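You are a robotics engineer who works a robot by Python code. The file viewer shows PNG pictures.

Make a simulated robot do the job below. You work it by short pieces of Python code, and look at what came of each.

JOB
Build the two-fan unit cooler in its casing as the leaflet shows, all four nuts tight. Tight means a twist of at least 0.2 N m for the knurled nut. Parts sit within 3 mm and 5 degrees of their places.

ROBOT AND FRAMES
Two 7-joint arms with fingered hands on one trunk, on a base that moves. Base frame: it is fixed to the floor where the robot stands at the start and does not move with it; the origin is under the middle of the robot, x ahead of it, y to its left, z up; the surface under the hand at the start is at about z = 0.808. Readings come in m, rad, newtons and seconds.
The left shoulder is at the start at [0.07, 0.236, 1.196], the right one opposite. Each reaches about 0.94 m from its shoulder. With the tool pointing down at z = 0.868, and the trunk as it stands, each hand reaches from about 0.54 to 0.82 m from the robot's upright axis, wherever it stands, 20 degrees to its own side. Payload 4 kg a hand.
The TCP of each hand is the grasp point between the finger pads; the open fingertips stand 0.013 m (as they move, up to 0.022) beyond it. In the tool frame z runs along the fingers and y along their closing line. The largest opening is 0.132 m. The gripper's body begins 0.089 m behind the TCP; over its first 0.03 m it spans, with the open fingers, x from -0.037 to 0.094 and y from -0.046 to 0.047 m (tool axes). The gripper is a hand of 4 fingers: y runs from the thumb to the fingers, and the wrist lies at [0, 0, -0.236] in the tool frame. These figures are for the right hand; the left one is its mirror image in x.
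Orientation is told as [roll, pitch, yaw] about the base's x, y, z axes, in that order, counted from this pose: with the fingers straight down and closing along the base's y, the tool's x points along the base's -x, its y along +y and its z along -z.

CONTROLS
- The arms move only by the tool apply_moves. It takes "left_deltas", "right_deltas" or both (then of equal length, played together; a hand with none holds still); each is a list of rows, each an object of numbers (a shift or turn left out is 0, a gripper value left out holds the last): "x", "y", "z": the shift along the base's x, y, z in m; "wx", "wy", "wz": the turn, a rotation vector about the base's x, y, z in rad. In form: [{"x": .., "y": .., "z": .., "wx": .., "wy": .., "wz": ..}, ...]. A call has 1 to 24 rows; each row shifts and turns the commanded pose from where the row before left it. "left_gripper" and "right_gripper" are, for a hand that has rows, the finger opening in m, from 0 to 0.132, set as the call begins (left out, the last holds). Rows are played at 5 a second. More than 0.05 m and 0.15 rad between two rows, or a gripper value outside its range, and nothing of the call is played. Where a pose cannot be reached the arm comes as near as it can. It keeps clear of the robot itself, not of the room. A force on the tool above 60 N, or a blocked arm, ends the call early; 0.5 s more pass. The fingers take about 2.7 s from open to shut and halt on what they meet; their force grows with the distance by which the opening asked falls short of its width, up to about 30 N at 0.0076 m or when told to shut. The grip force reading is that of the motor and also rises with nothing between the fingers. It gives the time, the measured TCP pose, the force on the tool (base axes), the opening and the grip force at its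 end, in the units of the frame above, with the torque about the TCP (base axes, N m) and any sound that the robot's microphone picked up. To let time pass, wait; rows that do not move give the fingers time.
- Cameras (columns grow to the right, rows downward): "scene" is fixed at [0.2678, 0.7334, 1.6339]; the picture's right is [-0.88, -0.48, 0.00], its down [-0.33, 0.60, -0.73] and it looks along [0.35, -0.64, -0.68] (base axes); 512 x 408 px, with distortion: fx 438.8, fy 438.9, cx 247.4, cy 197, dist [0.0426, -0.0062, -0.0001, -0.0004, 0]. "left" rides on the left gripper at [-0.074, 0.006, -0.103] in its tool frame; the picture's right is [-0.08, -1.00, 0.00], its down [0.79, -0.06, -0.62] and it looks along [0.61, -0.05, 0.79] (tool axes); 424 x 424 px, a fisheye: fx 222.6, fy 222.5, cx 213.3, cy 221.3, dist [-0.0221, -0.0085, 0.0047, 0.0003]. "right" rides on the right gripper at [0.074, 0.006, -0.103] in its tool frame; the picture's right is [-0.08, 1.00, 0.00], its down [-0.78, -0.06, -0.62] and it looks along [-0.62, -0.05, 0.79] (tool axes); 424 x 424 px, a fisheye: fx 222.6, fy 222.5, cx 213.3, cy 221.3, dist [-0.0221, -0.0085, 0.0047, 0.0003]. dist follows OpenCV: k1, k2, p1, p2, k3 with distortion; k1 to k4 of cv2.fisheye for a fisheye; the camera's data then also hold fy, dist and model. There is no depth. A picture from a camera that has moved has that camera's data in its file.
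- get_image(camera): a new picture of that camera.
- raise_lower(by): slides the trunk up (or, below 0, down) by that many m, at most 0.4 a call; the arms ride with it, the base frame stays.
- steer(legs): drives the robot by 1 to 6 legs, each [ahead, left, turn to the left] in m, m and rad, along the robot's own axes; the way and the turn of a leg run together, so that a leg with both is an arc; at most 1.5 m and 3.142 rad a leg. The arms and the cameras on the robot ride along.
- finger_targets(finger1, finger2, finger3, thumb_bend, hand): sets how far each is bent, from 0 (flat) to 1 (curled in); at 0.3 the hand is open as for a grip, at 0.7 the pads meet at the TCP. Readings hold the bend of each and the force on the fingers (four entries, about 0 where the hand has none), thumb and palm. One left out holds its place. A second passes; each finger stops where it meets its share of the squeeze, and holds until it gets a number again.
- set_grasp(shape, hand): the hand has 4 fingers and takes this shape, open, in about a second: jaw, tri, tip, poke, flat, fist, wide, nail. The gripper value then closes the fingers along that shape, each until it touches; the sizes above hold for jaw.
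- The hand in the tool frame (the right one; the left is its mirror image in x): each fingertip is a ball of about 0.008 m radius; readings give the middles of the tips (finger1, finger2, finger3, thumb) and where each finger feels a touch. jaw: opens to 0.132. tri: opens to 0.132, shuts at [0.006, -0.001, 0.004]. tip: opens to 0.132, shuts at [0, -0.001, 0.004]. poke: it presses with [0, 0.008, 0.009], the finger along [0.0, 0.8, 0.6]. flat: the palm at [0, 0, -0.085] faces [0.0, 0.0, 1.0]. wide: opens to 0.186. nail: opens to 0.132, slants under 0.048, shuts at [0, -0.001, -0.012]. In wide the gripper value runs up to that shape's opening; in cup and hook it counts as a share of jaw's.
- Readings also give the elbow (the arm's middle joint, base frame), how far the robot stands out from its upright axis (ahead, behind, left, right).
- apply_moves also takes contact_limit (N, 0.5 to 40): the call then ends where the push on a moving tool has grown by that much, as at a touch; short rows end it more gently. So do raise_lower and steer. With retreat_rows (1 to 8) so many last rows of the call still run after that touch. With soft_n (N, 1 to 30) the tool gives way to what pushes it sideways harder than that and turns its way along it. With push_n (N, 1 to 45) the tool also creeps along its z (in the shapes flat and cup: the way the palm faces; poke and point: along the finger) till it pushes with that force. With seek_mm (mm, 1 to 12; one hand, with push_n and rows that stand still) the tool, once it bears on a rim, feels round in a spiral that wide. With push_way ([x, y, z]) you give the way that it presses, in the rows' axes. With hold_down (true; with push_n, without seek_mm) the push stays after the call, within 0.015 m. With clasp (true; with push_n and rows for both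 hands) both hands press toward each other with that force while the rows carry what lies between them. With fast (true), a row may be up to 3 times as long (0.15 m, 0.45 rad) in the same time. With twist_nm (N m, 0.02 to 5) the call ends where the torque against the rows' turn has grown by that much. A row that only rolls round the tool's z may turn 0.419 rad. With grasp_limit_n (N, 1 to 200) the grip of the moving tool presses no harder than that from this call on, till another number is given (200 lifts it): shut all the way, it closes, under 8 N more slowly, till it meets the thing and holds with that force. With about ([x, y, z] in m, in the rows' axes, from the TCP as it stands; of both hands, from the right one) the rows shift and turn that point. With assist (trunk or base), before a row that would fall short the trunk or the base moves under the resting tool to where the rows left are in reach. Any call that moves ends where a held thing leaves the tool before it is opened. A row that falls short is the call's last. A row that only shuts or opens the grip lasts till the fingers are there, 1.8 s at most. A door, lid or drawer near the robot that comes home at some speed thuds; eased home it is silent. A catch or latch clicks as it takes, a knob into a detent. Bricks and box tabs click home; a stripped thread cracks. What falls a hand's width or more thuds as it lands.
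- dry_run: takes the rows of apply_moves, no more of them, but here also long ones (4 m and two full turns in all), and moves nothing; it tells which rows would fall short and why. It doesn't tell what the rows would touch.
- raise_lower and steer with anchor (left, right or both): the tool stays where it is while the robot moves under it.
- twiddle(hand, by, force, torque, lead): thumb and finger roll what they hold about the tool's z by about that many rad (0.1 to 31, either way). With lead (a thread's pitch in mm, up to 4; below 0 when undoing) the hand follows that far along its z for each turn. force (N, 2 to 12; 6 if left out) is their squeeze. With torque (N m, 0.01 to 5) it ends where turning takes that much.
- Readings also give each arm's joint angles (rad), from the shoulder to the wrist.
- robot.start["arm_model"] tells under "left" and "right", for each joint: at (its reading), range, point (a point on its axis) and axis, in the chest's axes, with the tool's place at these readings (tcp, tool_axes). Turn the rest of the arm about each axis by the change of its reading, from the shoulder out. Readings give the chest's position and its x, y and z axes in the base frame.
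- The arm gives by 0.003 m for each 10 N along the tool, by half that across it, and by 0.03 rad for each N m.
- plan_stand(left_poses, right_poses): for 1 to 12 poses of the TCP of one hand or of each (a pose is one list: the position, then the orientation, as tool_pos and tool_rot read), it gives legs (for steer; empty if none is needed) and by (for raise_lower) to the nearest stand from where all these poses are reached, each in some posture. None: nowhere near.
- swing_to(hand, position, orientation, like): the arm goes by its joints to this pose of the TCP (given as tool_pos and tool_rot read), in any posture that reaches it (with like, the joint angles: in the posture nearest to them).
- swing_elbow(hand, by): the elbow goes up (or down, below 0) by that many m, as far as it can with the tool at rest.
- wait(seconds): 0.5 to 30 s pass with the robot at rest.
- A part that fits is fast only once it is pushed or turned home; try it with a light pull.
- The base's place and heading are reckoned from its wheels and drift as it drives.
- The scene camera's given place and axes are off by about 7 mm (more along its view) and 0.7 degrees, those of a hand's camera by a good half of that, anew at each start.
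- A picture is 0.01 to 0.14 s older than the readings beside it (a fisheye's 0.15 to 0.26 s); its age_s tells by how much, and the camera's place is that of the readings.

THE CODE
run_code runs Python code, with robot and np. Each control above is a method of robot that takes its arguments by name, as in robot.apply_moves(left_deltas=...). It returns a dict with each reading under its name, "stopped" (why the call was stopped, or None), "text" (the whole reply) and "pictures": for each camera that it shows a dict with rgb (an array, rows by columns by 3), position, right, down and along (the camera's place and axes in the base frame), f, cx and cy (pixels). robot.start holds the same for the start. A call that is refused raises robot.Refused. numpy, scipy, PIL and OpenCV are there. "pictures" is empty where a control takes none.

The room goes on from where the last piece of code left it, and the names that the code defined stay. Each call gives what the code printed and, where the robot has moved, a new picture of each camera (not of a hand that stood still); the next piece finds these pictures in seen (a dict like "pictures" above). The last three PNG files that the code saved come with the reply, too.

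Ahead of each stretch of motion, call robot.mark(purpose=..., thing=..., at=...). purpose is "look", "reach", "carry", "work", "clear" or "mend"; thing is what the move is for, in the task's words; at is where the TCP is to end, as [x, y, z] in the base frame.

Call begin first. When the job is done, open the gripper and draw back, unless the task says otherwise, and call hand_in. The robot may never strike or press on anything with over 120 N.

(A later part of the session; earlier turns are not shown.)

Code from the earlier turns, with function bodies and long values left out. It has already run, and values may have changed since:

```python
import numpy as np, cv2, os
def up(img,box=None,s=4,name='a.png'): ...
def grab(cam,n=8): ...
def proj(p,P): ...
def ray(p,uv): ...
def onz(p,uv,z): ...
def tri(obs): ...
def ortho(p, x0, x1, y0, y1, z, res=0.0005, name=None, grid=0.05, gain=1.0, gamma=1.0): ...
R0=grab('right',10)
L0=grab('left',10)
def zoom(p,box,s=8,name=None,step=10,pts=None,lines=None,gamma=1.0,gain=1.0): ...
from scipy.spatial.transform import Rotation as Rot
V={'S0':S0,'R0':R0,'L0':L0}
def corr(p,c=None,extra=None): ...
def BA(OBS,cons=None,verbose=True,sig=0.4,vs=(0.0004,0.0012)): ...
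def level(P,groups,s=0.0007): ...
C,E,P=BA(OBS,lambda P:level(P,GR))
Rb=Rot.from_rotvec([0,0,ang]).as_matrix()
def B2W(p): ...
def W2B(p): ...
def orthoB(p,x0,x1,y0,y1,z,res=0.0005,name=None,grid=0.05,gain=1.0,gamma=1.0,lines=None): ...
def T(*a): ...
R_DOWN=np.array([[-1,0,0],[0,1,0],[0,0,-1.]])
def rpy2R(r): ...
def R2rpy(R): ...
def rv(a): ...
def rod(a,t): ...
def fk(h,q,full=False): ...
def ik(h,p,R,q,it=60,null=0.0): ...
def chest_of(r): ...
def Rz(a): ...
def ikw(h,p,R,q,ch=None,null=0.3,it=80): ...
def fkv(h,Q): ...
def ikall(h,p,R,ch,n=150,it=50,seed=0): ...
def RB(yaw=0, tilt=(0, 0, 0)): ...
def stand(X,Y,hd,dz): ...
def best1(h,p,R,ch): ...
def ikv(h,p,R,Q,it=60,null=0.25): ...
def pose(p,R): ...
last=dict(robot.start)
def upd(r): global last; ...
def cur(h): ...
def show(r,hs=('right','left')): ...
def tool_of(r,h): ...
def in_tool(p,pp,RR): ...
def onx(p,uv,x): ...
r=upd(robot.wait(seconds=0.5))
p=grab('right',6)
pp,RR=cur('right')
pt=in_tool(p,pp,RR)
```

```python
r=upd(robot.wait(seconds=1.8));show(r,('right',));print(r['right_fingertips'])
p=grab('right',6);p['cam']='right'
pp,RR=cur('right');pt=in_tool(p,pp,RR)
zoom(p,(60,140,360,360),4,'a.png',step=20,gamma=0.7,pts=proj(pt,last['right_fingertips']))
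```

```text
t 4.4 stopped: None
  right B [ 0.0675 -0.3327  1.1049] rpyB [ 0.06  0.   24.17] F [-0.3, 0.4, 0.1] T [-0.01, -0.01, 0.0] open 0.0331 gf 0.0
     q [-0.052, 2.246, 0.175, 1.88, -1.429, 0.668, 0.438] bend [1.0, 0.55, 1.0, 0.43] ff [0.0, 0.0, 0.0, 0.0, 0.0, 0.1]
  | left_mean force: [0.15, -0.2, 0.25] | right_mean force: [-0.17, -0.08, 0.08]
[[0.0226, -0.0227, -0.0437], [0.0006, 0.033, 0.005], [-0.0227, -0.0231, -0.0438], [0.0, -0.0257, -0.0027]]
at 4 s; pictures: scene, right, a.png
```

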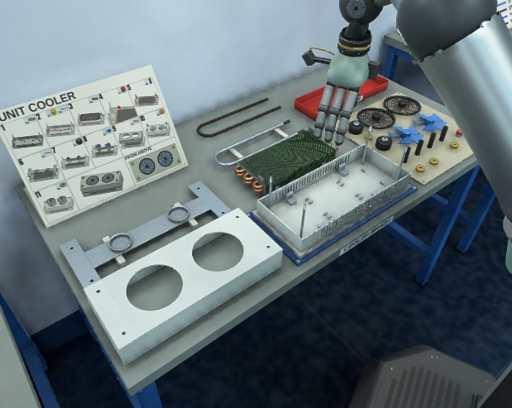

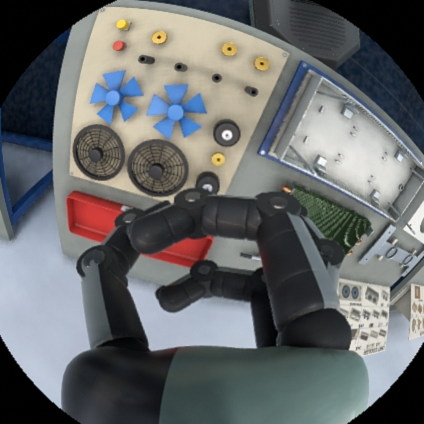

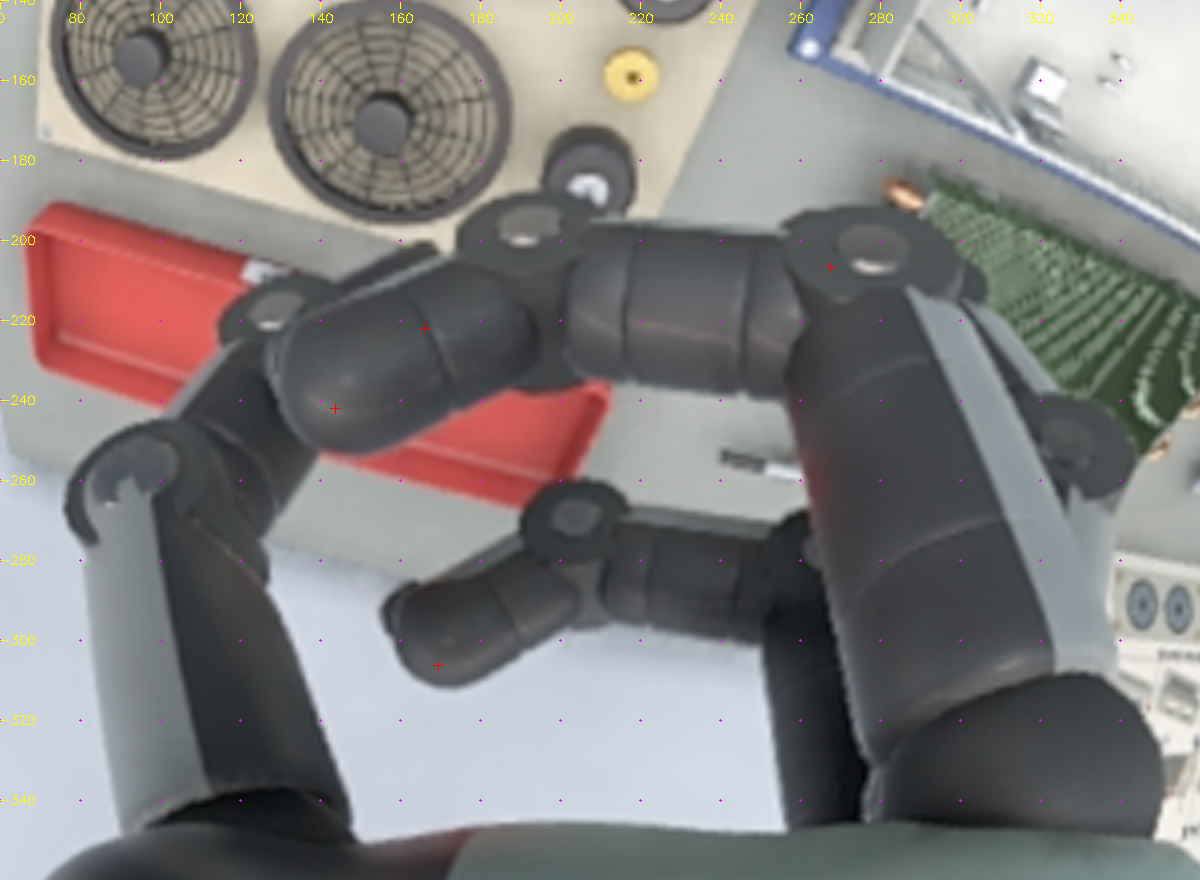

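```python
r=upd(robot.finger_targets(hand='right',finger2=0.6,thumb_bend=0.58));show(r,('right',));print(r['right_fingertips'])
r=upd(robot.wait(seconds=0.6));show(r,('right',));print(r['right_fingertips'])
p=grab('right',6);p['cam']='right'
pp,RR=cur('right');pt=in_tool(p,pp,RR)
zoom(p,(60,140,360,360),4,'a.png',step=20,gamma=0.6,pts=proj(pt,last['right_fingertips']))
```

```text
t 5.3 stopped: None
  right B [ 0.0675 -0.3327  1.1049] rpyB [ 0.06  0.   24.17] F [-0.6, -0.2, 0.3] T [0.0, 0.01, 0.04] open 0.0323 gf 0.1
     q [-0.052, 2.246, 0.175, 1.88, -1.429, 0.668, 0.438] bend [1.0, 0.6, 1.0, 0.44] ff [0.0, 0.0, 0.0, 0.0, 0.1, 0.0]
  | left_mean force: [-0.15, -0.04, 0.13] | right_mean force: [-0.2, 0.04, 0.22]
[[0.0226, -0.0227, -0.0437], [-0.0007, 0.0247, 0.0057], [-0.0227, -0.0231, -0.0438], [0.0, -0.0233, -0.002]]
t 5.9 stopped: None
  right B [ 0.0675 -0.3327  1.1049] rpyB [ 0.06  0.   24.17] F [-0.1, 0.6, 0.1] T [0.0, 0.02, 0.02] open 0.0323 gf 0.0
     q [-0.052, 2.246, 0.175, 1.88, -1.429, 0.668, 0.438] bend [1.0, 0.6, 1.0, 0.44] ff [0.0, 0.1, 0.1, 0.0, 0.0, 0.1]
  | left_mean force: [-0.16, 0.21, -0.11] | right_mean force: [-0.05, -0.16, 0.08]
[[0.0226, -0.0227, -0.0437], [-0.0007, 0.0247, 0.0057], [-0.0227, -0.0231, -0.0438], [-0.0002, -0.0214, -0.0019]]
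at 6 s; pictures: scene, a.png
```

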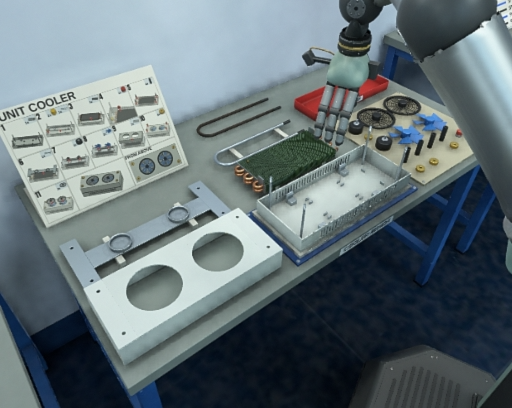

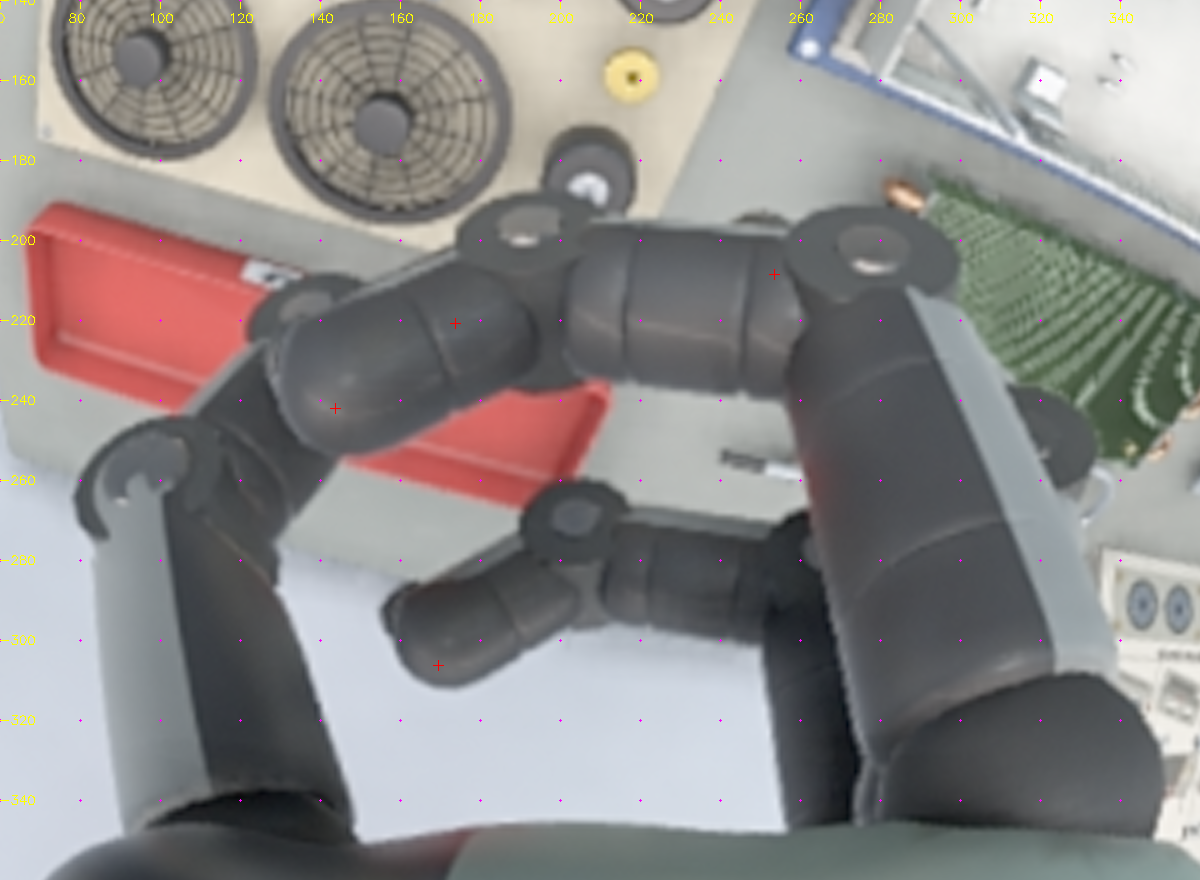

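```python
r=upd(robot.finger_targets(hand='right',finger1=0.86));show(r,('right',));print(r['right_fingertips'])
r=upd(robot.wait(seconds=0.8));show(r,('right',));print(r['right_fingertips'])
p=grab('right',6);p['cam']='right'
pp,RR=cur('right');pt=in_tool(p,pp,RR)
zoom(p,(60,140,360,360),4,'a.png',step=20,gamma=0.6,pts=proj(pt,last['right_fingertips']))
```

```text
t 7.2 stopped: None
  right B [ 0.0675 -0.3327  1.1049] rpyB [ 0.06  0.   24.17] F [-0.3, 0.2, 0.1] T [0.0, -0.01, 0.05] open 0.0145 gf 0.0
     q [-0.052, 2.246, 0.175, 1.88, -1.429, 0.668, 0.438] bend [0.87, 0.6, 1.0, 0.44] ff [0.0, 0.0, 0.0, 0.0, 0.1, 0.0]
  | left_mean force: [-0.18, -0.1, -0.2] | right_mean force: [-0.02, -0.06, -0.09]
[[0.0229, -0.0162, -0.0199], [-0.0007, 0.0247, 0.0057], [-0.0227, -0.0231, -0.0438], [-0.0002, -0.0214, -0.0019]]
t 8.0 stopped: None
  right B [ 0.0675 -0.3327  1.1049] rpyB [ 0.06  0.   24.17] F [-0.1, 0.3, -0.8] T [0.01, -0.01, 0.01] open 0.0143 gf 0.1
     q [-0.052, 2.246, 0.175, 1.88, -1.429, 0.668, 0.438] bend [0.86, 0.6, 1.0, 0.44] ff [0.0, 0.1, 0.0, 0.0, 0.1, 0.0]
  | left_mean force: [-0.04, 0.03, 0.03] | right_mean force: [0.16, -0.16, -0.01]
[[0.0226, -0.0151, -0.019], [-0.0007, 0.0247, 0.0057], [-0.0227, -0.0231, -0.0438], [-0.0002, -0.0214, -0.0019]]
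at 8 s; pictures: scene, right, a.png
```

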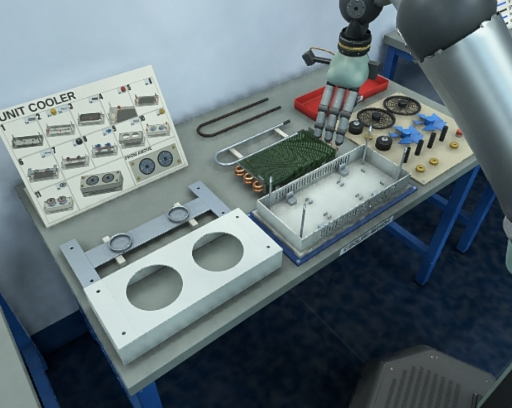

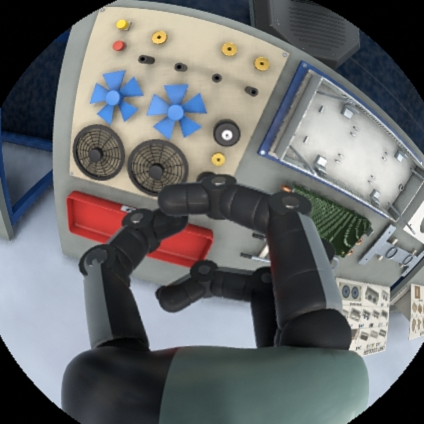

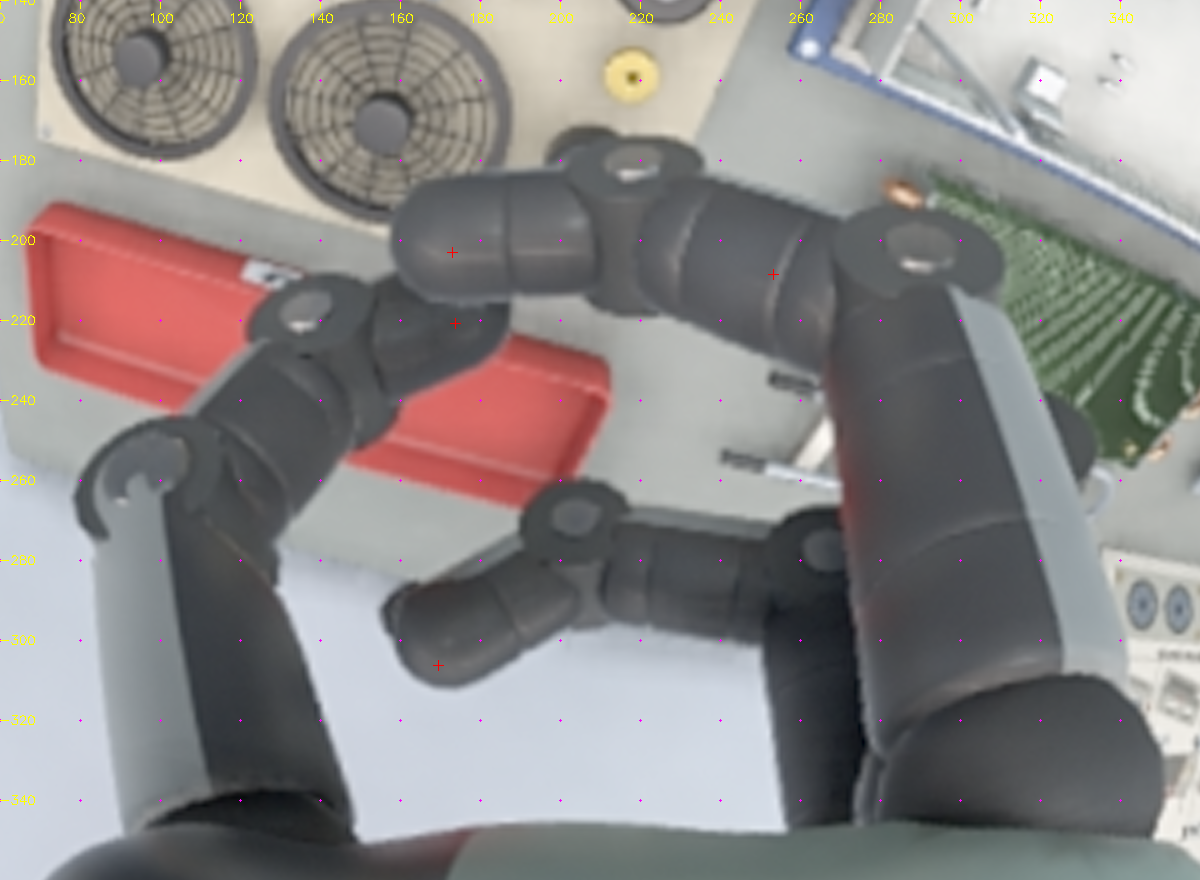

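```python
def seg(a,b,n=8): return np.linspace(a,b,n)
def chain(x,pts): 
    P=[np.array([x,y,z]) for y,z in pts];return np.vstack([seg(P[i],P[i+1]) for i in range(len(P)-1)])
HP=dict(thumb=chain(0,[(-0.035,-0.09),(-0.051,-0.04),(-0.035,-0.012),(-0.017,-0.001)]),
 f2=chain(0,[(0.032,-0.09),(0.040,-0.039),(0.028,-0.012),(0.018,0.0055)]),
 f1=chain(0.023,[(0.032,-0.09),(0.028,-0.036),(-0.003,-0.034),(-0.023,-0.044)]),
 f3=chain(-0.023,[(0.032,-0.09),(0.028,-0.036),(-0.003,-0.034),(-0.023,-0.044)]),
 body=np.array([[x,y,z] for x in np.linspace(-0.028,0.028,4) for y in np.linspace(-0.037,0.038,5) for z in(-0.098,-0.115,-0.13)]),
 cam=np.array([[x,y,z] for x,z in((0.085,-0.098),(0.1,-0.12),(0.06,-0.1)) for y in(-0.008,0.02)]))
def dbox(P,lo,hi): 
    d=np.maximum(np.maximum(np.array(lo)-P,P-np.array(hi)),0);return np.linalg.norm(d,axis=1)
def dstud(P,c,top=0.9376,r=0.003): return np.hypot(np.hypot(P[:,0]-c[0],P[:,1]-c[1]),np.maximum(P[:,2]-top,0))-r
STUD={'BL':(0.0605,0.1792),'FL':(-0.0605,0.1792),'BR':(0.0605,-0.1792),'FR':(-0.0605,-0.1792)}
def clear_casing(P,r=0.009):
    d={'endL':dbox(P,(-.085,.198,.8),(.085,.2,.853)),'endR':dbox(P,(-.085,-.2,.8),(.085,-.198,.853)),'back':dbox(P,(.083,-.2,.8),(.085,.2,.853)),'front':dbox(P,(-.085,-.2,.8),(-.083,.2,.853)),'floor':P[:,2]-0.803}
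    for k in STUD: d[k]=dstud(P,STUD[k])
    return {k:v.min()-r for k,v in d.items()}
def Rplug(yaw,lean,roll):
    # bench-frame tool orientation: lean toward the camera side, roll toward the thumb side
    return Rz(np.radians(yaw))@R_DOWN@rv([0,-np.radians(lean),0])@rv([-np.radians(roll),0,0])
PINCH=np.array([0,0.0005,0.002])
for yaw in (90,85,80):
  for lean in (35,40,45):
    for roll in (0,7,11):
        R=Rplug(yaw,lean,roll);c=np.array([0,0.185,0.815])
        out=[]
        for k,v in HP.items():
            d=clear_casing((v-PINCH)@R.T+c);d.pop('floor') if k in('thumb','f2') else 0;m=min(d,key=d.get);out.append('%s:%s %.0f'%(k,m,d[m]*1000))
        tips=np.array([[0,-0.017,-0.001],[0,0.018,0.0055]])@R.T
        print(yaw,lean,roll,out,(tips[1]-tips[0]).round(4))
print(Rplug(90,40,7))
```

```text
90 35 0 ['thumb:endL 6', 'f2:endL 2', 'f1:floor 19', 'f3:endL 7', 'body:FL 25', 'cam:floor 36'] [-0.035   0.0037 -0.0053]
90 35 7 ['thumb:BL 2', 'f2:endL 3', 'f1:floor 19', 'f3:endL 6', 'body:BL 16', 'cam:floor 35'] [-0.0355  0.0013 -0.0018]
90 35 11 ['thumb:BL -1', 'f2:endL 4', 'f1:floor 18', 'f3:endL 5', 'body:BL 12', 'cam:floor 33'] [-0.0356 -0.0002  0.0002]
90 40 0 ['thumb:endL 6', 'f2:endL 2', 'f1:floor 16', 'f3:endL 10', 'body:FL 32', 'cam:floor 25'] [-0.035   0.0042 -0.005 ]
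90 40 7 ['thumb:BL 4', 'f2:endL 3', 'f1:floor 15', 'f3:endL 9', 'body:BL 23', 'cam:floor 24'] [-0.0355  0.0014 -0.0017]
90 40 11 ['thumb:BL 1', 'f2:endL 4', 'f1:floor 15', 'f3:endL 9', 'body:BL 20', 'cam:floor 22'] [-0.0356 -0.0002  0.0002]
90 45 0 ['thumb:endL 6', 'f2:endL 2', 'f1:floor 12', 'f3:endL 14', 'body:front 38', 'cam:floor 14'] [-0.035   0.0046 -0.0046]
90 45 7 ['thumb:endL 5', 'f2:endL 3', 'f1:floor 12', 'f3:endL 13', 'body:back 26', 'cam:floor 12'] [-0.0355  0.0015 -0.0015]
90 45 11 ['thumb:BL 2', 'f2:endL 4', 'f1:floor 11', 'f3:endL 12', 'body:back 19', 'cam:floor 11'] [-0.0356 -0.0002  0.0002]
85 35 0 ['thumb:endL 7', 'f2:endL 0', 'f1:floor 19', 'f3:endL 6', 'body:FL 20', 'cam:floor 36'] [-0.0345  0.0068 -0.0053]
85 35 7 ['thumb:endL 6', 'f2:endL 2', 'f1:floor 19', 'f3:endL 7', 'body:BL 21', 'cam:floor 35'] [-0.0353  0.0043 -0.0018]
85 35 11 ['thumb:BL 4', 'f2:endL 2', 'f1:floor 18', 'f3:endL 6', 'body:BL 17', 'cam:floor 33'] [-0.0355  0.0029  0.0002]
85 40 0 ['thumb:endL 7', 'f2:endL 0', 'f1:floor 16', 'f3:endL 9', 'body:FL 27', 'cam:floor 25'] [-0.0345  0.0072 -0.005 ]
85 40 7 ['thumb:endL 6', 'f2:endL 2', 'f1:floor 15', 'f3:endL 10', 'body:BL 29', 'cam:floor 24'] [-0.0353  0.0045 -0.0017]
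85 40 11 ['thumb:BL 5', 'f2:endL 2', 'f1:floor 15', 'f3:endL 10', 'body:BL 25', 'cam:floor 22'] [-0.0355  0.0029  0.0002]
85 45 0 ['thumb:endL 8', 'f2:endL 0', 'f1:floor 12', 'f3:endL 13', 'body:front 31', 'cam:floor 14'] [-0.0345  0.0076 -0.0046]
85 45 7 ['thumb:endL 6', 'f2:endL 2', 'f1:floor 12', 'f3:endL 14', 'body:back 33', 'cam:floor 12'] [-0.0353  0.0046 -0.0015]
85 45 11 ['thumb:endL 5', 'f2:endL 2', 'f1:floor 11', 'f3:endL 13', 'body:back 26', 'cam:floor 11'] [-0.0355  0.0029  0.0002]
80 35 0 ['thumb:endL 9', 'f2:endL -1', 'f1:floor 19', 'f3:endL 4', 'body:FL 16', 'cam:front 29'] [-0.0338  0.0097 -0.0053]
80 35 7 ['thumb:endL 8', 'f2:endL 0', 'f1:floor 19', 'f3:endL 7', 'body:BL 26', 'cam:floor 35'] [-0.0348  0.0074 -0.0018]
80 35 11 ['thumb:endL 7', 'f2:endL 1', 'f1:floor 18', 'f3:endL 7', 'body:BL 22', 'cam:floor 33'] [-0.0351  0.006   0.0002]
80 40 0 ['thumb:endL 9', 'f2:endL -1', 'f1:floor 16', 'f3:endL 7', 'body:FL 22', 'cam:floor 25'] [-0.0337  0.0102 -0.005 ]
80 40 7 ['thumb:endL 8', 'f2:endL 0', 'f1:floor 15', 'f3:endL 10', 'body:FL 32', 'cam:floor 24'] [-0.0347  0.0076 -0.0017]
80 40 11 ['thumb:endL 7', 'f2:endL 1', 'f1:floor 15', 'f3:endL 11', 'body:BL 30', 'cam:floor 22'] [-0.0351  0.006   0.0002]
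80 45 0 ['thumb:endL 9', 'f2:endL -1', 'f1:floor 12', 'f3:endL 10', 'body:front 24', 'cam:floor 14'] [-0.0337  0.0106 -0.0046]
80 45 7 ['thumb:endL 8', 'f2:endL -0', 'f1:floor 12', 'f3:endL 14', 'body:front 36', 'cam:floor 12'] [-0.0347  0.0077 -0.0015]
80 45 11 ['thumb:endL 7', 'f2:endL 1', 'f1:floor 11', 'f3:endL 14', 'body:back 34', 'cam:floor 11'] [-0.0351  0.006   0.0002]
[[-0.     -0.9925 -0.1219]
 [-0.766  -0.0783  0.638 ]
 [-0.6428  0.0934 -0.7603]]
at 8 s; pictures: none, as the robot has not moved
```

```python
L1=grab('left',8);L1['cam']='left';R1=grab('right',8);R1['cam']='right'
for a,b,box in((L0,L1,(120,20,330,190)),(R0,R1,(90,20,280,150))):
    print(a['position'],b['position'],a['along'],b['along'],a['right'],b['right'])
    ga=cv2.cvtColor(a['rgb'].astype(np.float32),cv2.COLOR_RGB2GRAY)[box[1]:box[3],box[0]:box[2]];gb=cv2.cvtColor(b['rgb'].astype(np.float32),cv2.COLOR_RGB2GRAY)[box[1]:box[3],box[0]:box[2]]
    cc,w=cv2.findTransformECC(ga,gb,np.eye(2,3,dtype=np.float32),cv2.MOTION_TRANSLATION);print('img shift',w[:,2],cc)
    Pm=onz(a,[((box[0]+box[2])/2,(box[1]+box[3])/2)],0.805);print('pred shift',proj(b,Pm)-proj(a,Pm))
for h,p in(('left',L1),('right',R1)):
    pp,RR=cur(h);print(h,in_tool(p,pp,RR)['position'],in_tool({'left':L0,'right':R0}[h],*tool_of(robot.start,h))['position'])
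q0=np.array(last['right_joint angles'])
for yaw in range(-120,121,20):
    R=Rb@Rplug(yaw,40,8);row=''
    for z in(0.90,0.815):
        q,e,m=ikw('right',B2W([-0.0654,-0.545,z]),R,q0)
        row+=' | e %.3f m %.2f %s'%(e,m,q.round(2))
    print(yaw,row)
```

```text
[ 0.5551 -0.0606  1.2187] [ 0.5547 -0.0607  1.2188] [-0.6153 -0.0467 -0.787 ] [-0.6161 -0.0458 -0.7864] [ 0.0779 -0.997  -0.0018] [ 0.0778 -0.997  -0.003 ]
img shift [ 0.2446 -0.3914] 0.9961320790816149
pred shift [[ 0.2433 -0.4104]]
[ 0.3362 -0.4711  1.2045] [ 0.3332 -0.4696  1.2057] [ 0.6144 -0.0467 -0.7875] [ 0.6126 -0.0453 -0.7891] [0.0769 0.997  0.0009] [0.0782 0.9969 0.0034]
img shift [-0.5684  0.797 ] 0.9960267718275472
pred shift [[-1.1534  2.2827]]
left [-0.0749  0.0067 -0.105 ] [-0.0739  0.007  -0.105 ]
right [ 0.0744  0.0066 -0.1008] [ 0.0732  0.0067 -0.1024]
-120  | e 0.057 m 0.03 [-0.14  2.05 -0.44  2.05 -1.44 -0.05  2.84] | e 0.061 m 0.01 [-0.39  1.8  -0.27  1.92 -1.46 -0.25  2.84]
-100  | e 0.000 m 0.06 [-0.32  2.23 -0.46  2.34 -1.22 -0.31  2.94] | e 0.000 m 0.02 [-0.67  2.02 -0.24  2.19 -1.26 -0.48  2.99]
-80  | e 0.000 m 0.04 [-0.06  2.2  -0.73  2.47 -1.11 -0.62  2.58] | e 0.000 m 0.20 [-0.15  1.87 -0.71  2.31 -1.23 -0.84  2.59]
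-60  | e 0.000 m 0.00 [ 1.65  2.28 -1.77  2.51 -1.45 -0.85  1.62] | e 0.000 m 0.13 [ 1.07  2.1  -1.91  2.38 -0.54 -1.02  1.34]
-40  | e 0.000 m 0.03 [ 0.75  2.45 -1.75  2.49 -0.06 -0.6   0.78] | e 0.000 m 0.16 [ 0.94  2.22 -2.1   2.35  0.18 -0.71  0.53]
-20  | e 0.000 m 0.14 [ 0.29  2.4  -1.83  2.37  0.56 -0.24  0.44] | e 0.000 m 0.27 [ 0.8   2.23 -2.12  2.25  0.39 -0.33  0.25]
0  | e 0.000 m 0.18 [ 0.35  2.39 -1.89  2.22  0.58  0.11  0.21] | e 0.000 m 0.30 [ 0.84  2.26 -2.13  2.1   0.33  0.05  0.02]
20  | e 0.000 m 0.10 [ 0.9   2.47 -1.86  2.05 -0.04  0.48 -0.18] | e 0.000 m 0.28 [ 1.    2.28 -2.09  1.94  0.08  0.39 -0.25]
40  | e 0.000 m 0.18 [ 1.14  2.39 -1.76  1.86 -0.54  0.73 -0.62] | e 0.000 m 0.34 [ 1.11  2.23 -2.02  1.77 -0.23  0.68 -0.59]
60  | e 0.000 m 0.35 [ 1.02  2.22 -1.66  1.67 -0.72  0.95 -0.99] | e 0.000 m 0.49 [ 1.02  2.08 -1.91  1.59 -0.42  0.9  -0.92]
80  | e 0.000 m 0.50 [ 0.65  2.06 -1.45  1.52 -0.82  1.13 -1.36] | e 0.000 m 0.65 [ 0.72  1.91 -1.66  1.43 -0.61  1.07 -1.29]
100  | e 0.000 m 0.56 [ 0.08  2.   -1.07  1.4  -0.89  1.26 -1.73] | e 0.000 m 0.60 [ 0.04  1.81 -1.06  1.28 -0.87  1.17 -1.75]
120  | e 0.000 m 0.50 [-0.41  2.07 -0.76  1.36 -0.91  1.32 -2.05] | e 0.000 m 0.47 [-0.69  1.9  -0.49  1.24 -0.89  1.22 -2.04]
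at 8 s; pictures: none, as the robot has not moved
```

```python
from scipy.spatial.transform import Slerp
from scipy.interpolate import PchipInterpolator, CubicSpline
def path_poses(p0,R0_,wps,step=0.035,wstep=0.11,n=None,ease=True,blend=0.04):
    # wps: list of (pos,R) in the base frame; corners are rounded
    Ps=[np.asarray(p0,float)]+[np.asarray(w[0],float) for w in wps];Rs=[R0_]+[w[1] for w in wps]
    L=[max(np.linalg.norm(Ps[i+1]-Ps[i])/step,Rot.from_matrix(Rs[i+1]@Rs[i].T).magnitude()/wstep,1e-6) for i in range(len(Ps)-1)]
    s=np.concatenate([[0],np.cumsum(L)])
    sl=Slerp(s,Rot.from_matrix(np.array(Rs)));Ps=np.array(Ps)
    if n is None: n=int(max(1,np.ceil(s[-1]+(1.5 if ease and s[-1]>1.5 else 0))))
    w=np.ones(n)
    if ease and n>=3: w[0]=0.6;w[-1]=0.45
    if ease and n>=6: w[-2]=0.8
    u=np.clip(np.cumsum(w)/w.sum()*s[-1],0,s[-1])
    def lin(x): return np.stack([np.interp(x,s,Ps[:,k]) for k in range(3)],-1)
    out=[]
    for x in u:
        b=min(blend/step,x,s[-1]-x)
        out.append((lin(np.linspace(x-b,x+b,15)).mean(0),sl(x).as_matrix()))
    return out
def rows_of(p0,R0_,poses):
    rows=[];p,R=p0,R0_
    for q,S in poses:
        d=q-p;w=Rot.from_matrix(S@R.T).as_rotvec()
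        rows.append(dict(x=float(d[0]),y=float(d[1]),z=float(d[2]),wx=float(w[0]),wy=float(w[1]),wz=float(w[2])));p,R=q,S
    return rows
def plan(h,wps,**k):
    p,R=cur(h);return rows_of(p,R,path_poses(p,R,wps,**k))
Z=dict(x=0.,y=0.,z=0.)
def at_pinch(cB,RBn,pin=None):
    pin=PINCH if pin is None else pin
    return (B2W(np.asarray(cB)-RBn@pin),Rb@RBn)
def Rplug2(yaw,lean,roll):
    R=Rplug(0,lean,roll);d=R@np.array([0,0.035,0.0065]);a=np.arctan2(d[1],d[0])-np.pi/2
    return Rz(np.radians(yaw)-a)@R
Rpk=Rplug2(50,40,8)
rows=plan('right',[at_pinch([-0.0654,-0.545,0.885],Rpk)]);print(len(rows))
print(robot.dry_run(right_deltas=rows)['text'])
```

```text
12
every row is in reach
right fingertips at the last pose, as now bent (base frame): [[0.182, -0.644, 0.884], [0.189, -0.593, 0.884], [0.204, -0.644, 0.932], [0.21, -0.635, 0.885]]
at 8 s; pictures: scene
```

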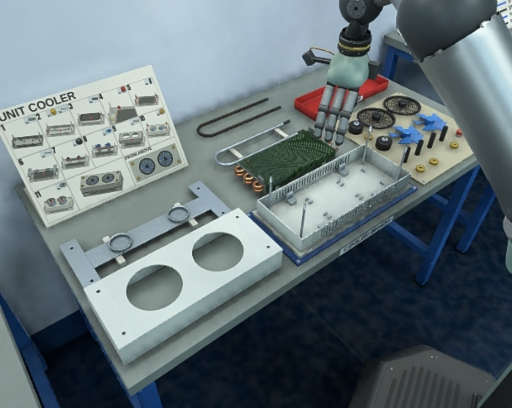

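```python
LOG=[]
def snap(h,name,n=6):
    p=grab(h,n);p['cam']=h;p['stand']=STAND
    if h!='scene':
        p['tool']=cur(h);p['q']=last[h+'_joint angles'];p['tips']=last[h+'_fingertips'];p['chest']=chest_of(last)
        pt=in_tool(p,*cur(h));print(name,'cam in tool',pt['position'],pt['along'],pt['right'])
    V[name]=p;return p
STAND=0
for k in V: V[k]['stand']=0
V['R1']=R1;V['L1']=L1;R1['stand']=L1['stand']=0
upd(robot.finger_targets(hand='right',finger1=1.0))
r=upd(robot.apply_moves(right_deltas=rows));show(r,('right',));print(r['right_fingertips'])
print('aim',W2B(at_pinch([-0.0654,-0.545,0.885],Rpk)[0]),np.degrees(Rot.from_matrix(Rpk@R_DOWN.T).as_euler('xyz')))
p=snap('right','R2')
zoom(p,(0,0,424,300),4,'a.png',step=20,pts=proj(corr(p),[P[k] for k in P]))
```

```text
t 12.1 stopped: None
  right B [-0.0663 -0.545   0.8861] rpyB [  7.73 -40.11  51.85] F [-0.7, 0.0, 1.2] T [-0.01, 0.01, 0.02] open 0.0326 gf 0.1
     q [1.023, 2.286, -1.752, 1.77, -0.499, 0.855, -0.78] bend [1.0, 0.6, 1.0, 0.44] ff [0.0, 0.0, 0.0, 0.0, 0.0, 0.0]
  | right joints allow a turn about the tool's z of: [4.189, -2.967]
[[0.0223, -0.0211, -0.0441], [-0.0007, 0.0247, 0.0057], [-0.0227, -0.0231, -0.0438], [-0.0002, -0.0214, -0.0019]]
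aim [-0.0656 -0.5464  0.8865] [  8.     -40.      51.6209]
R2 cam in tool [ 0.0739  0.0074 -0.1019] [-0.614  -0.0471  0.7878] [-0.0762  0.9971  0.0002]
at 12 s; pictures: scene, right, a.png
```

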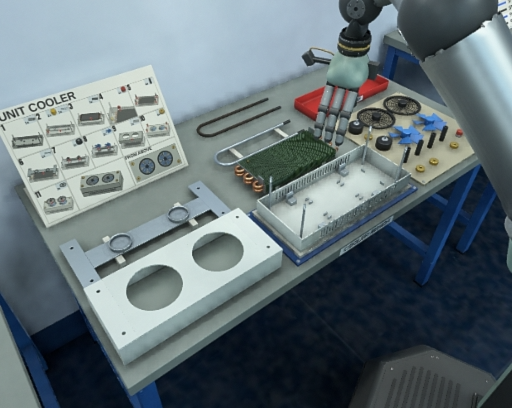

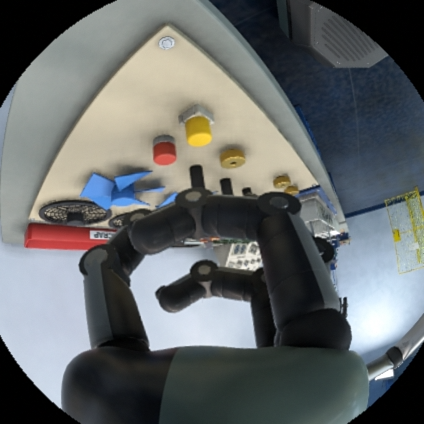

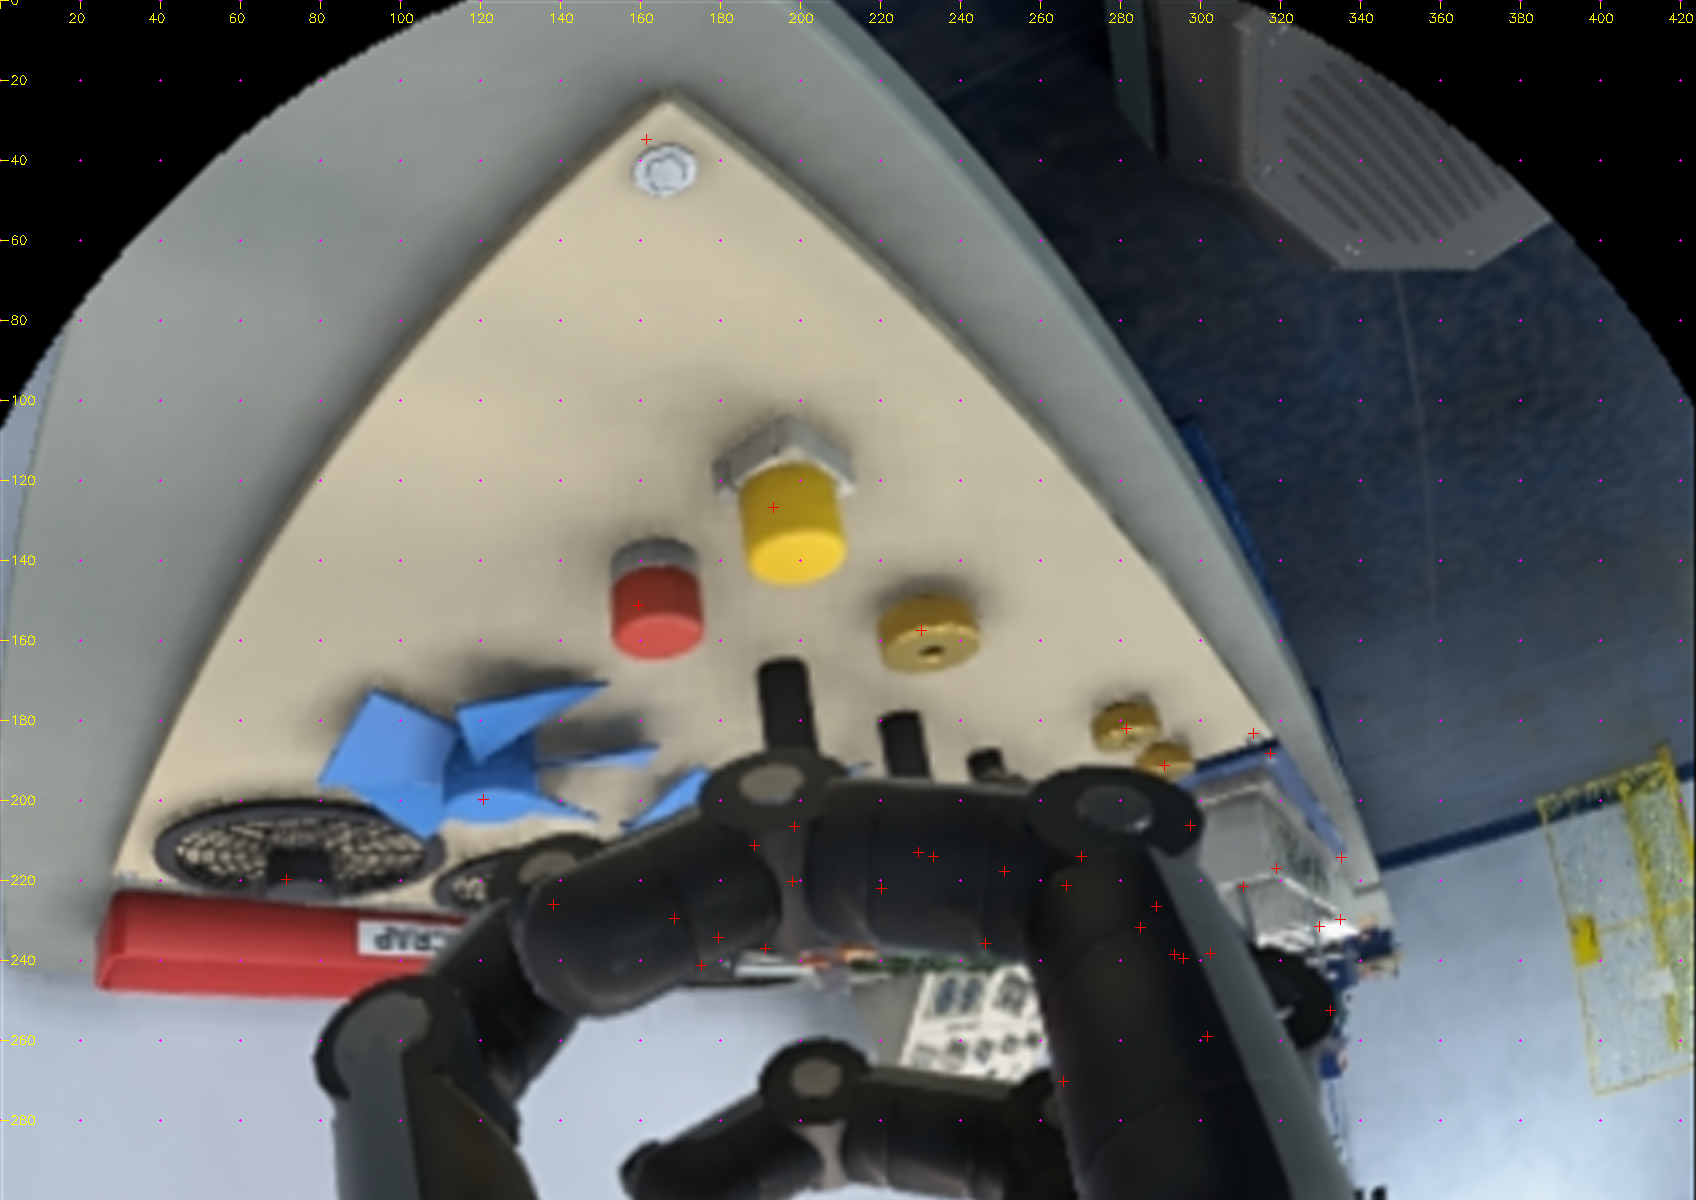

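```python
zoom(p,(140,20,260,180),8,'a.png',step=10)
zoom(p,(20,150,360,260),5,'b.png',step=10)
zoom(R1,(60,0,300,225),6,'c.png')
```

```text
at 12 s; pictures: a.png, b.png, c.png
```

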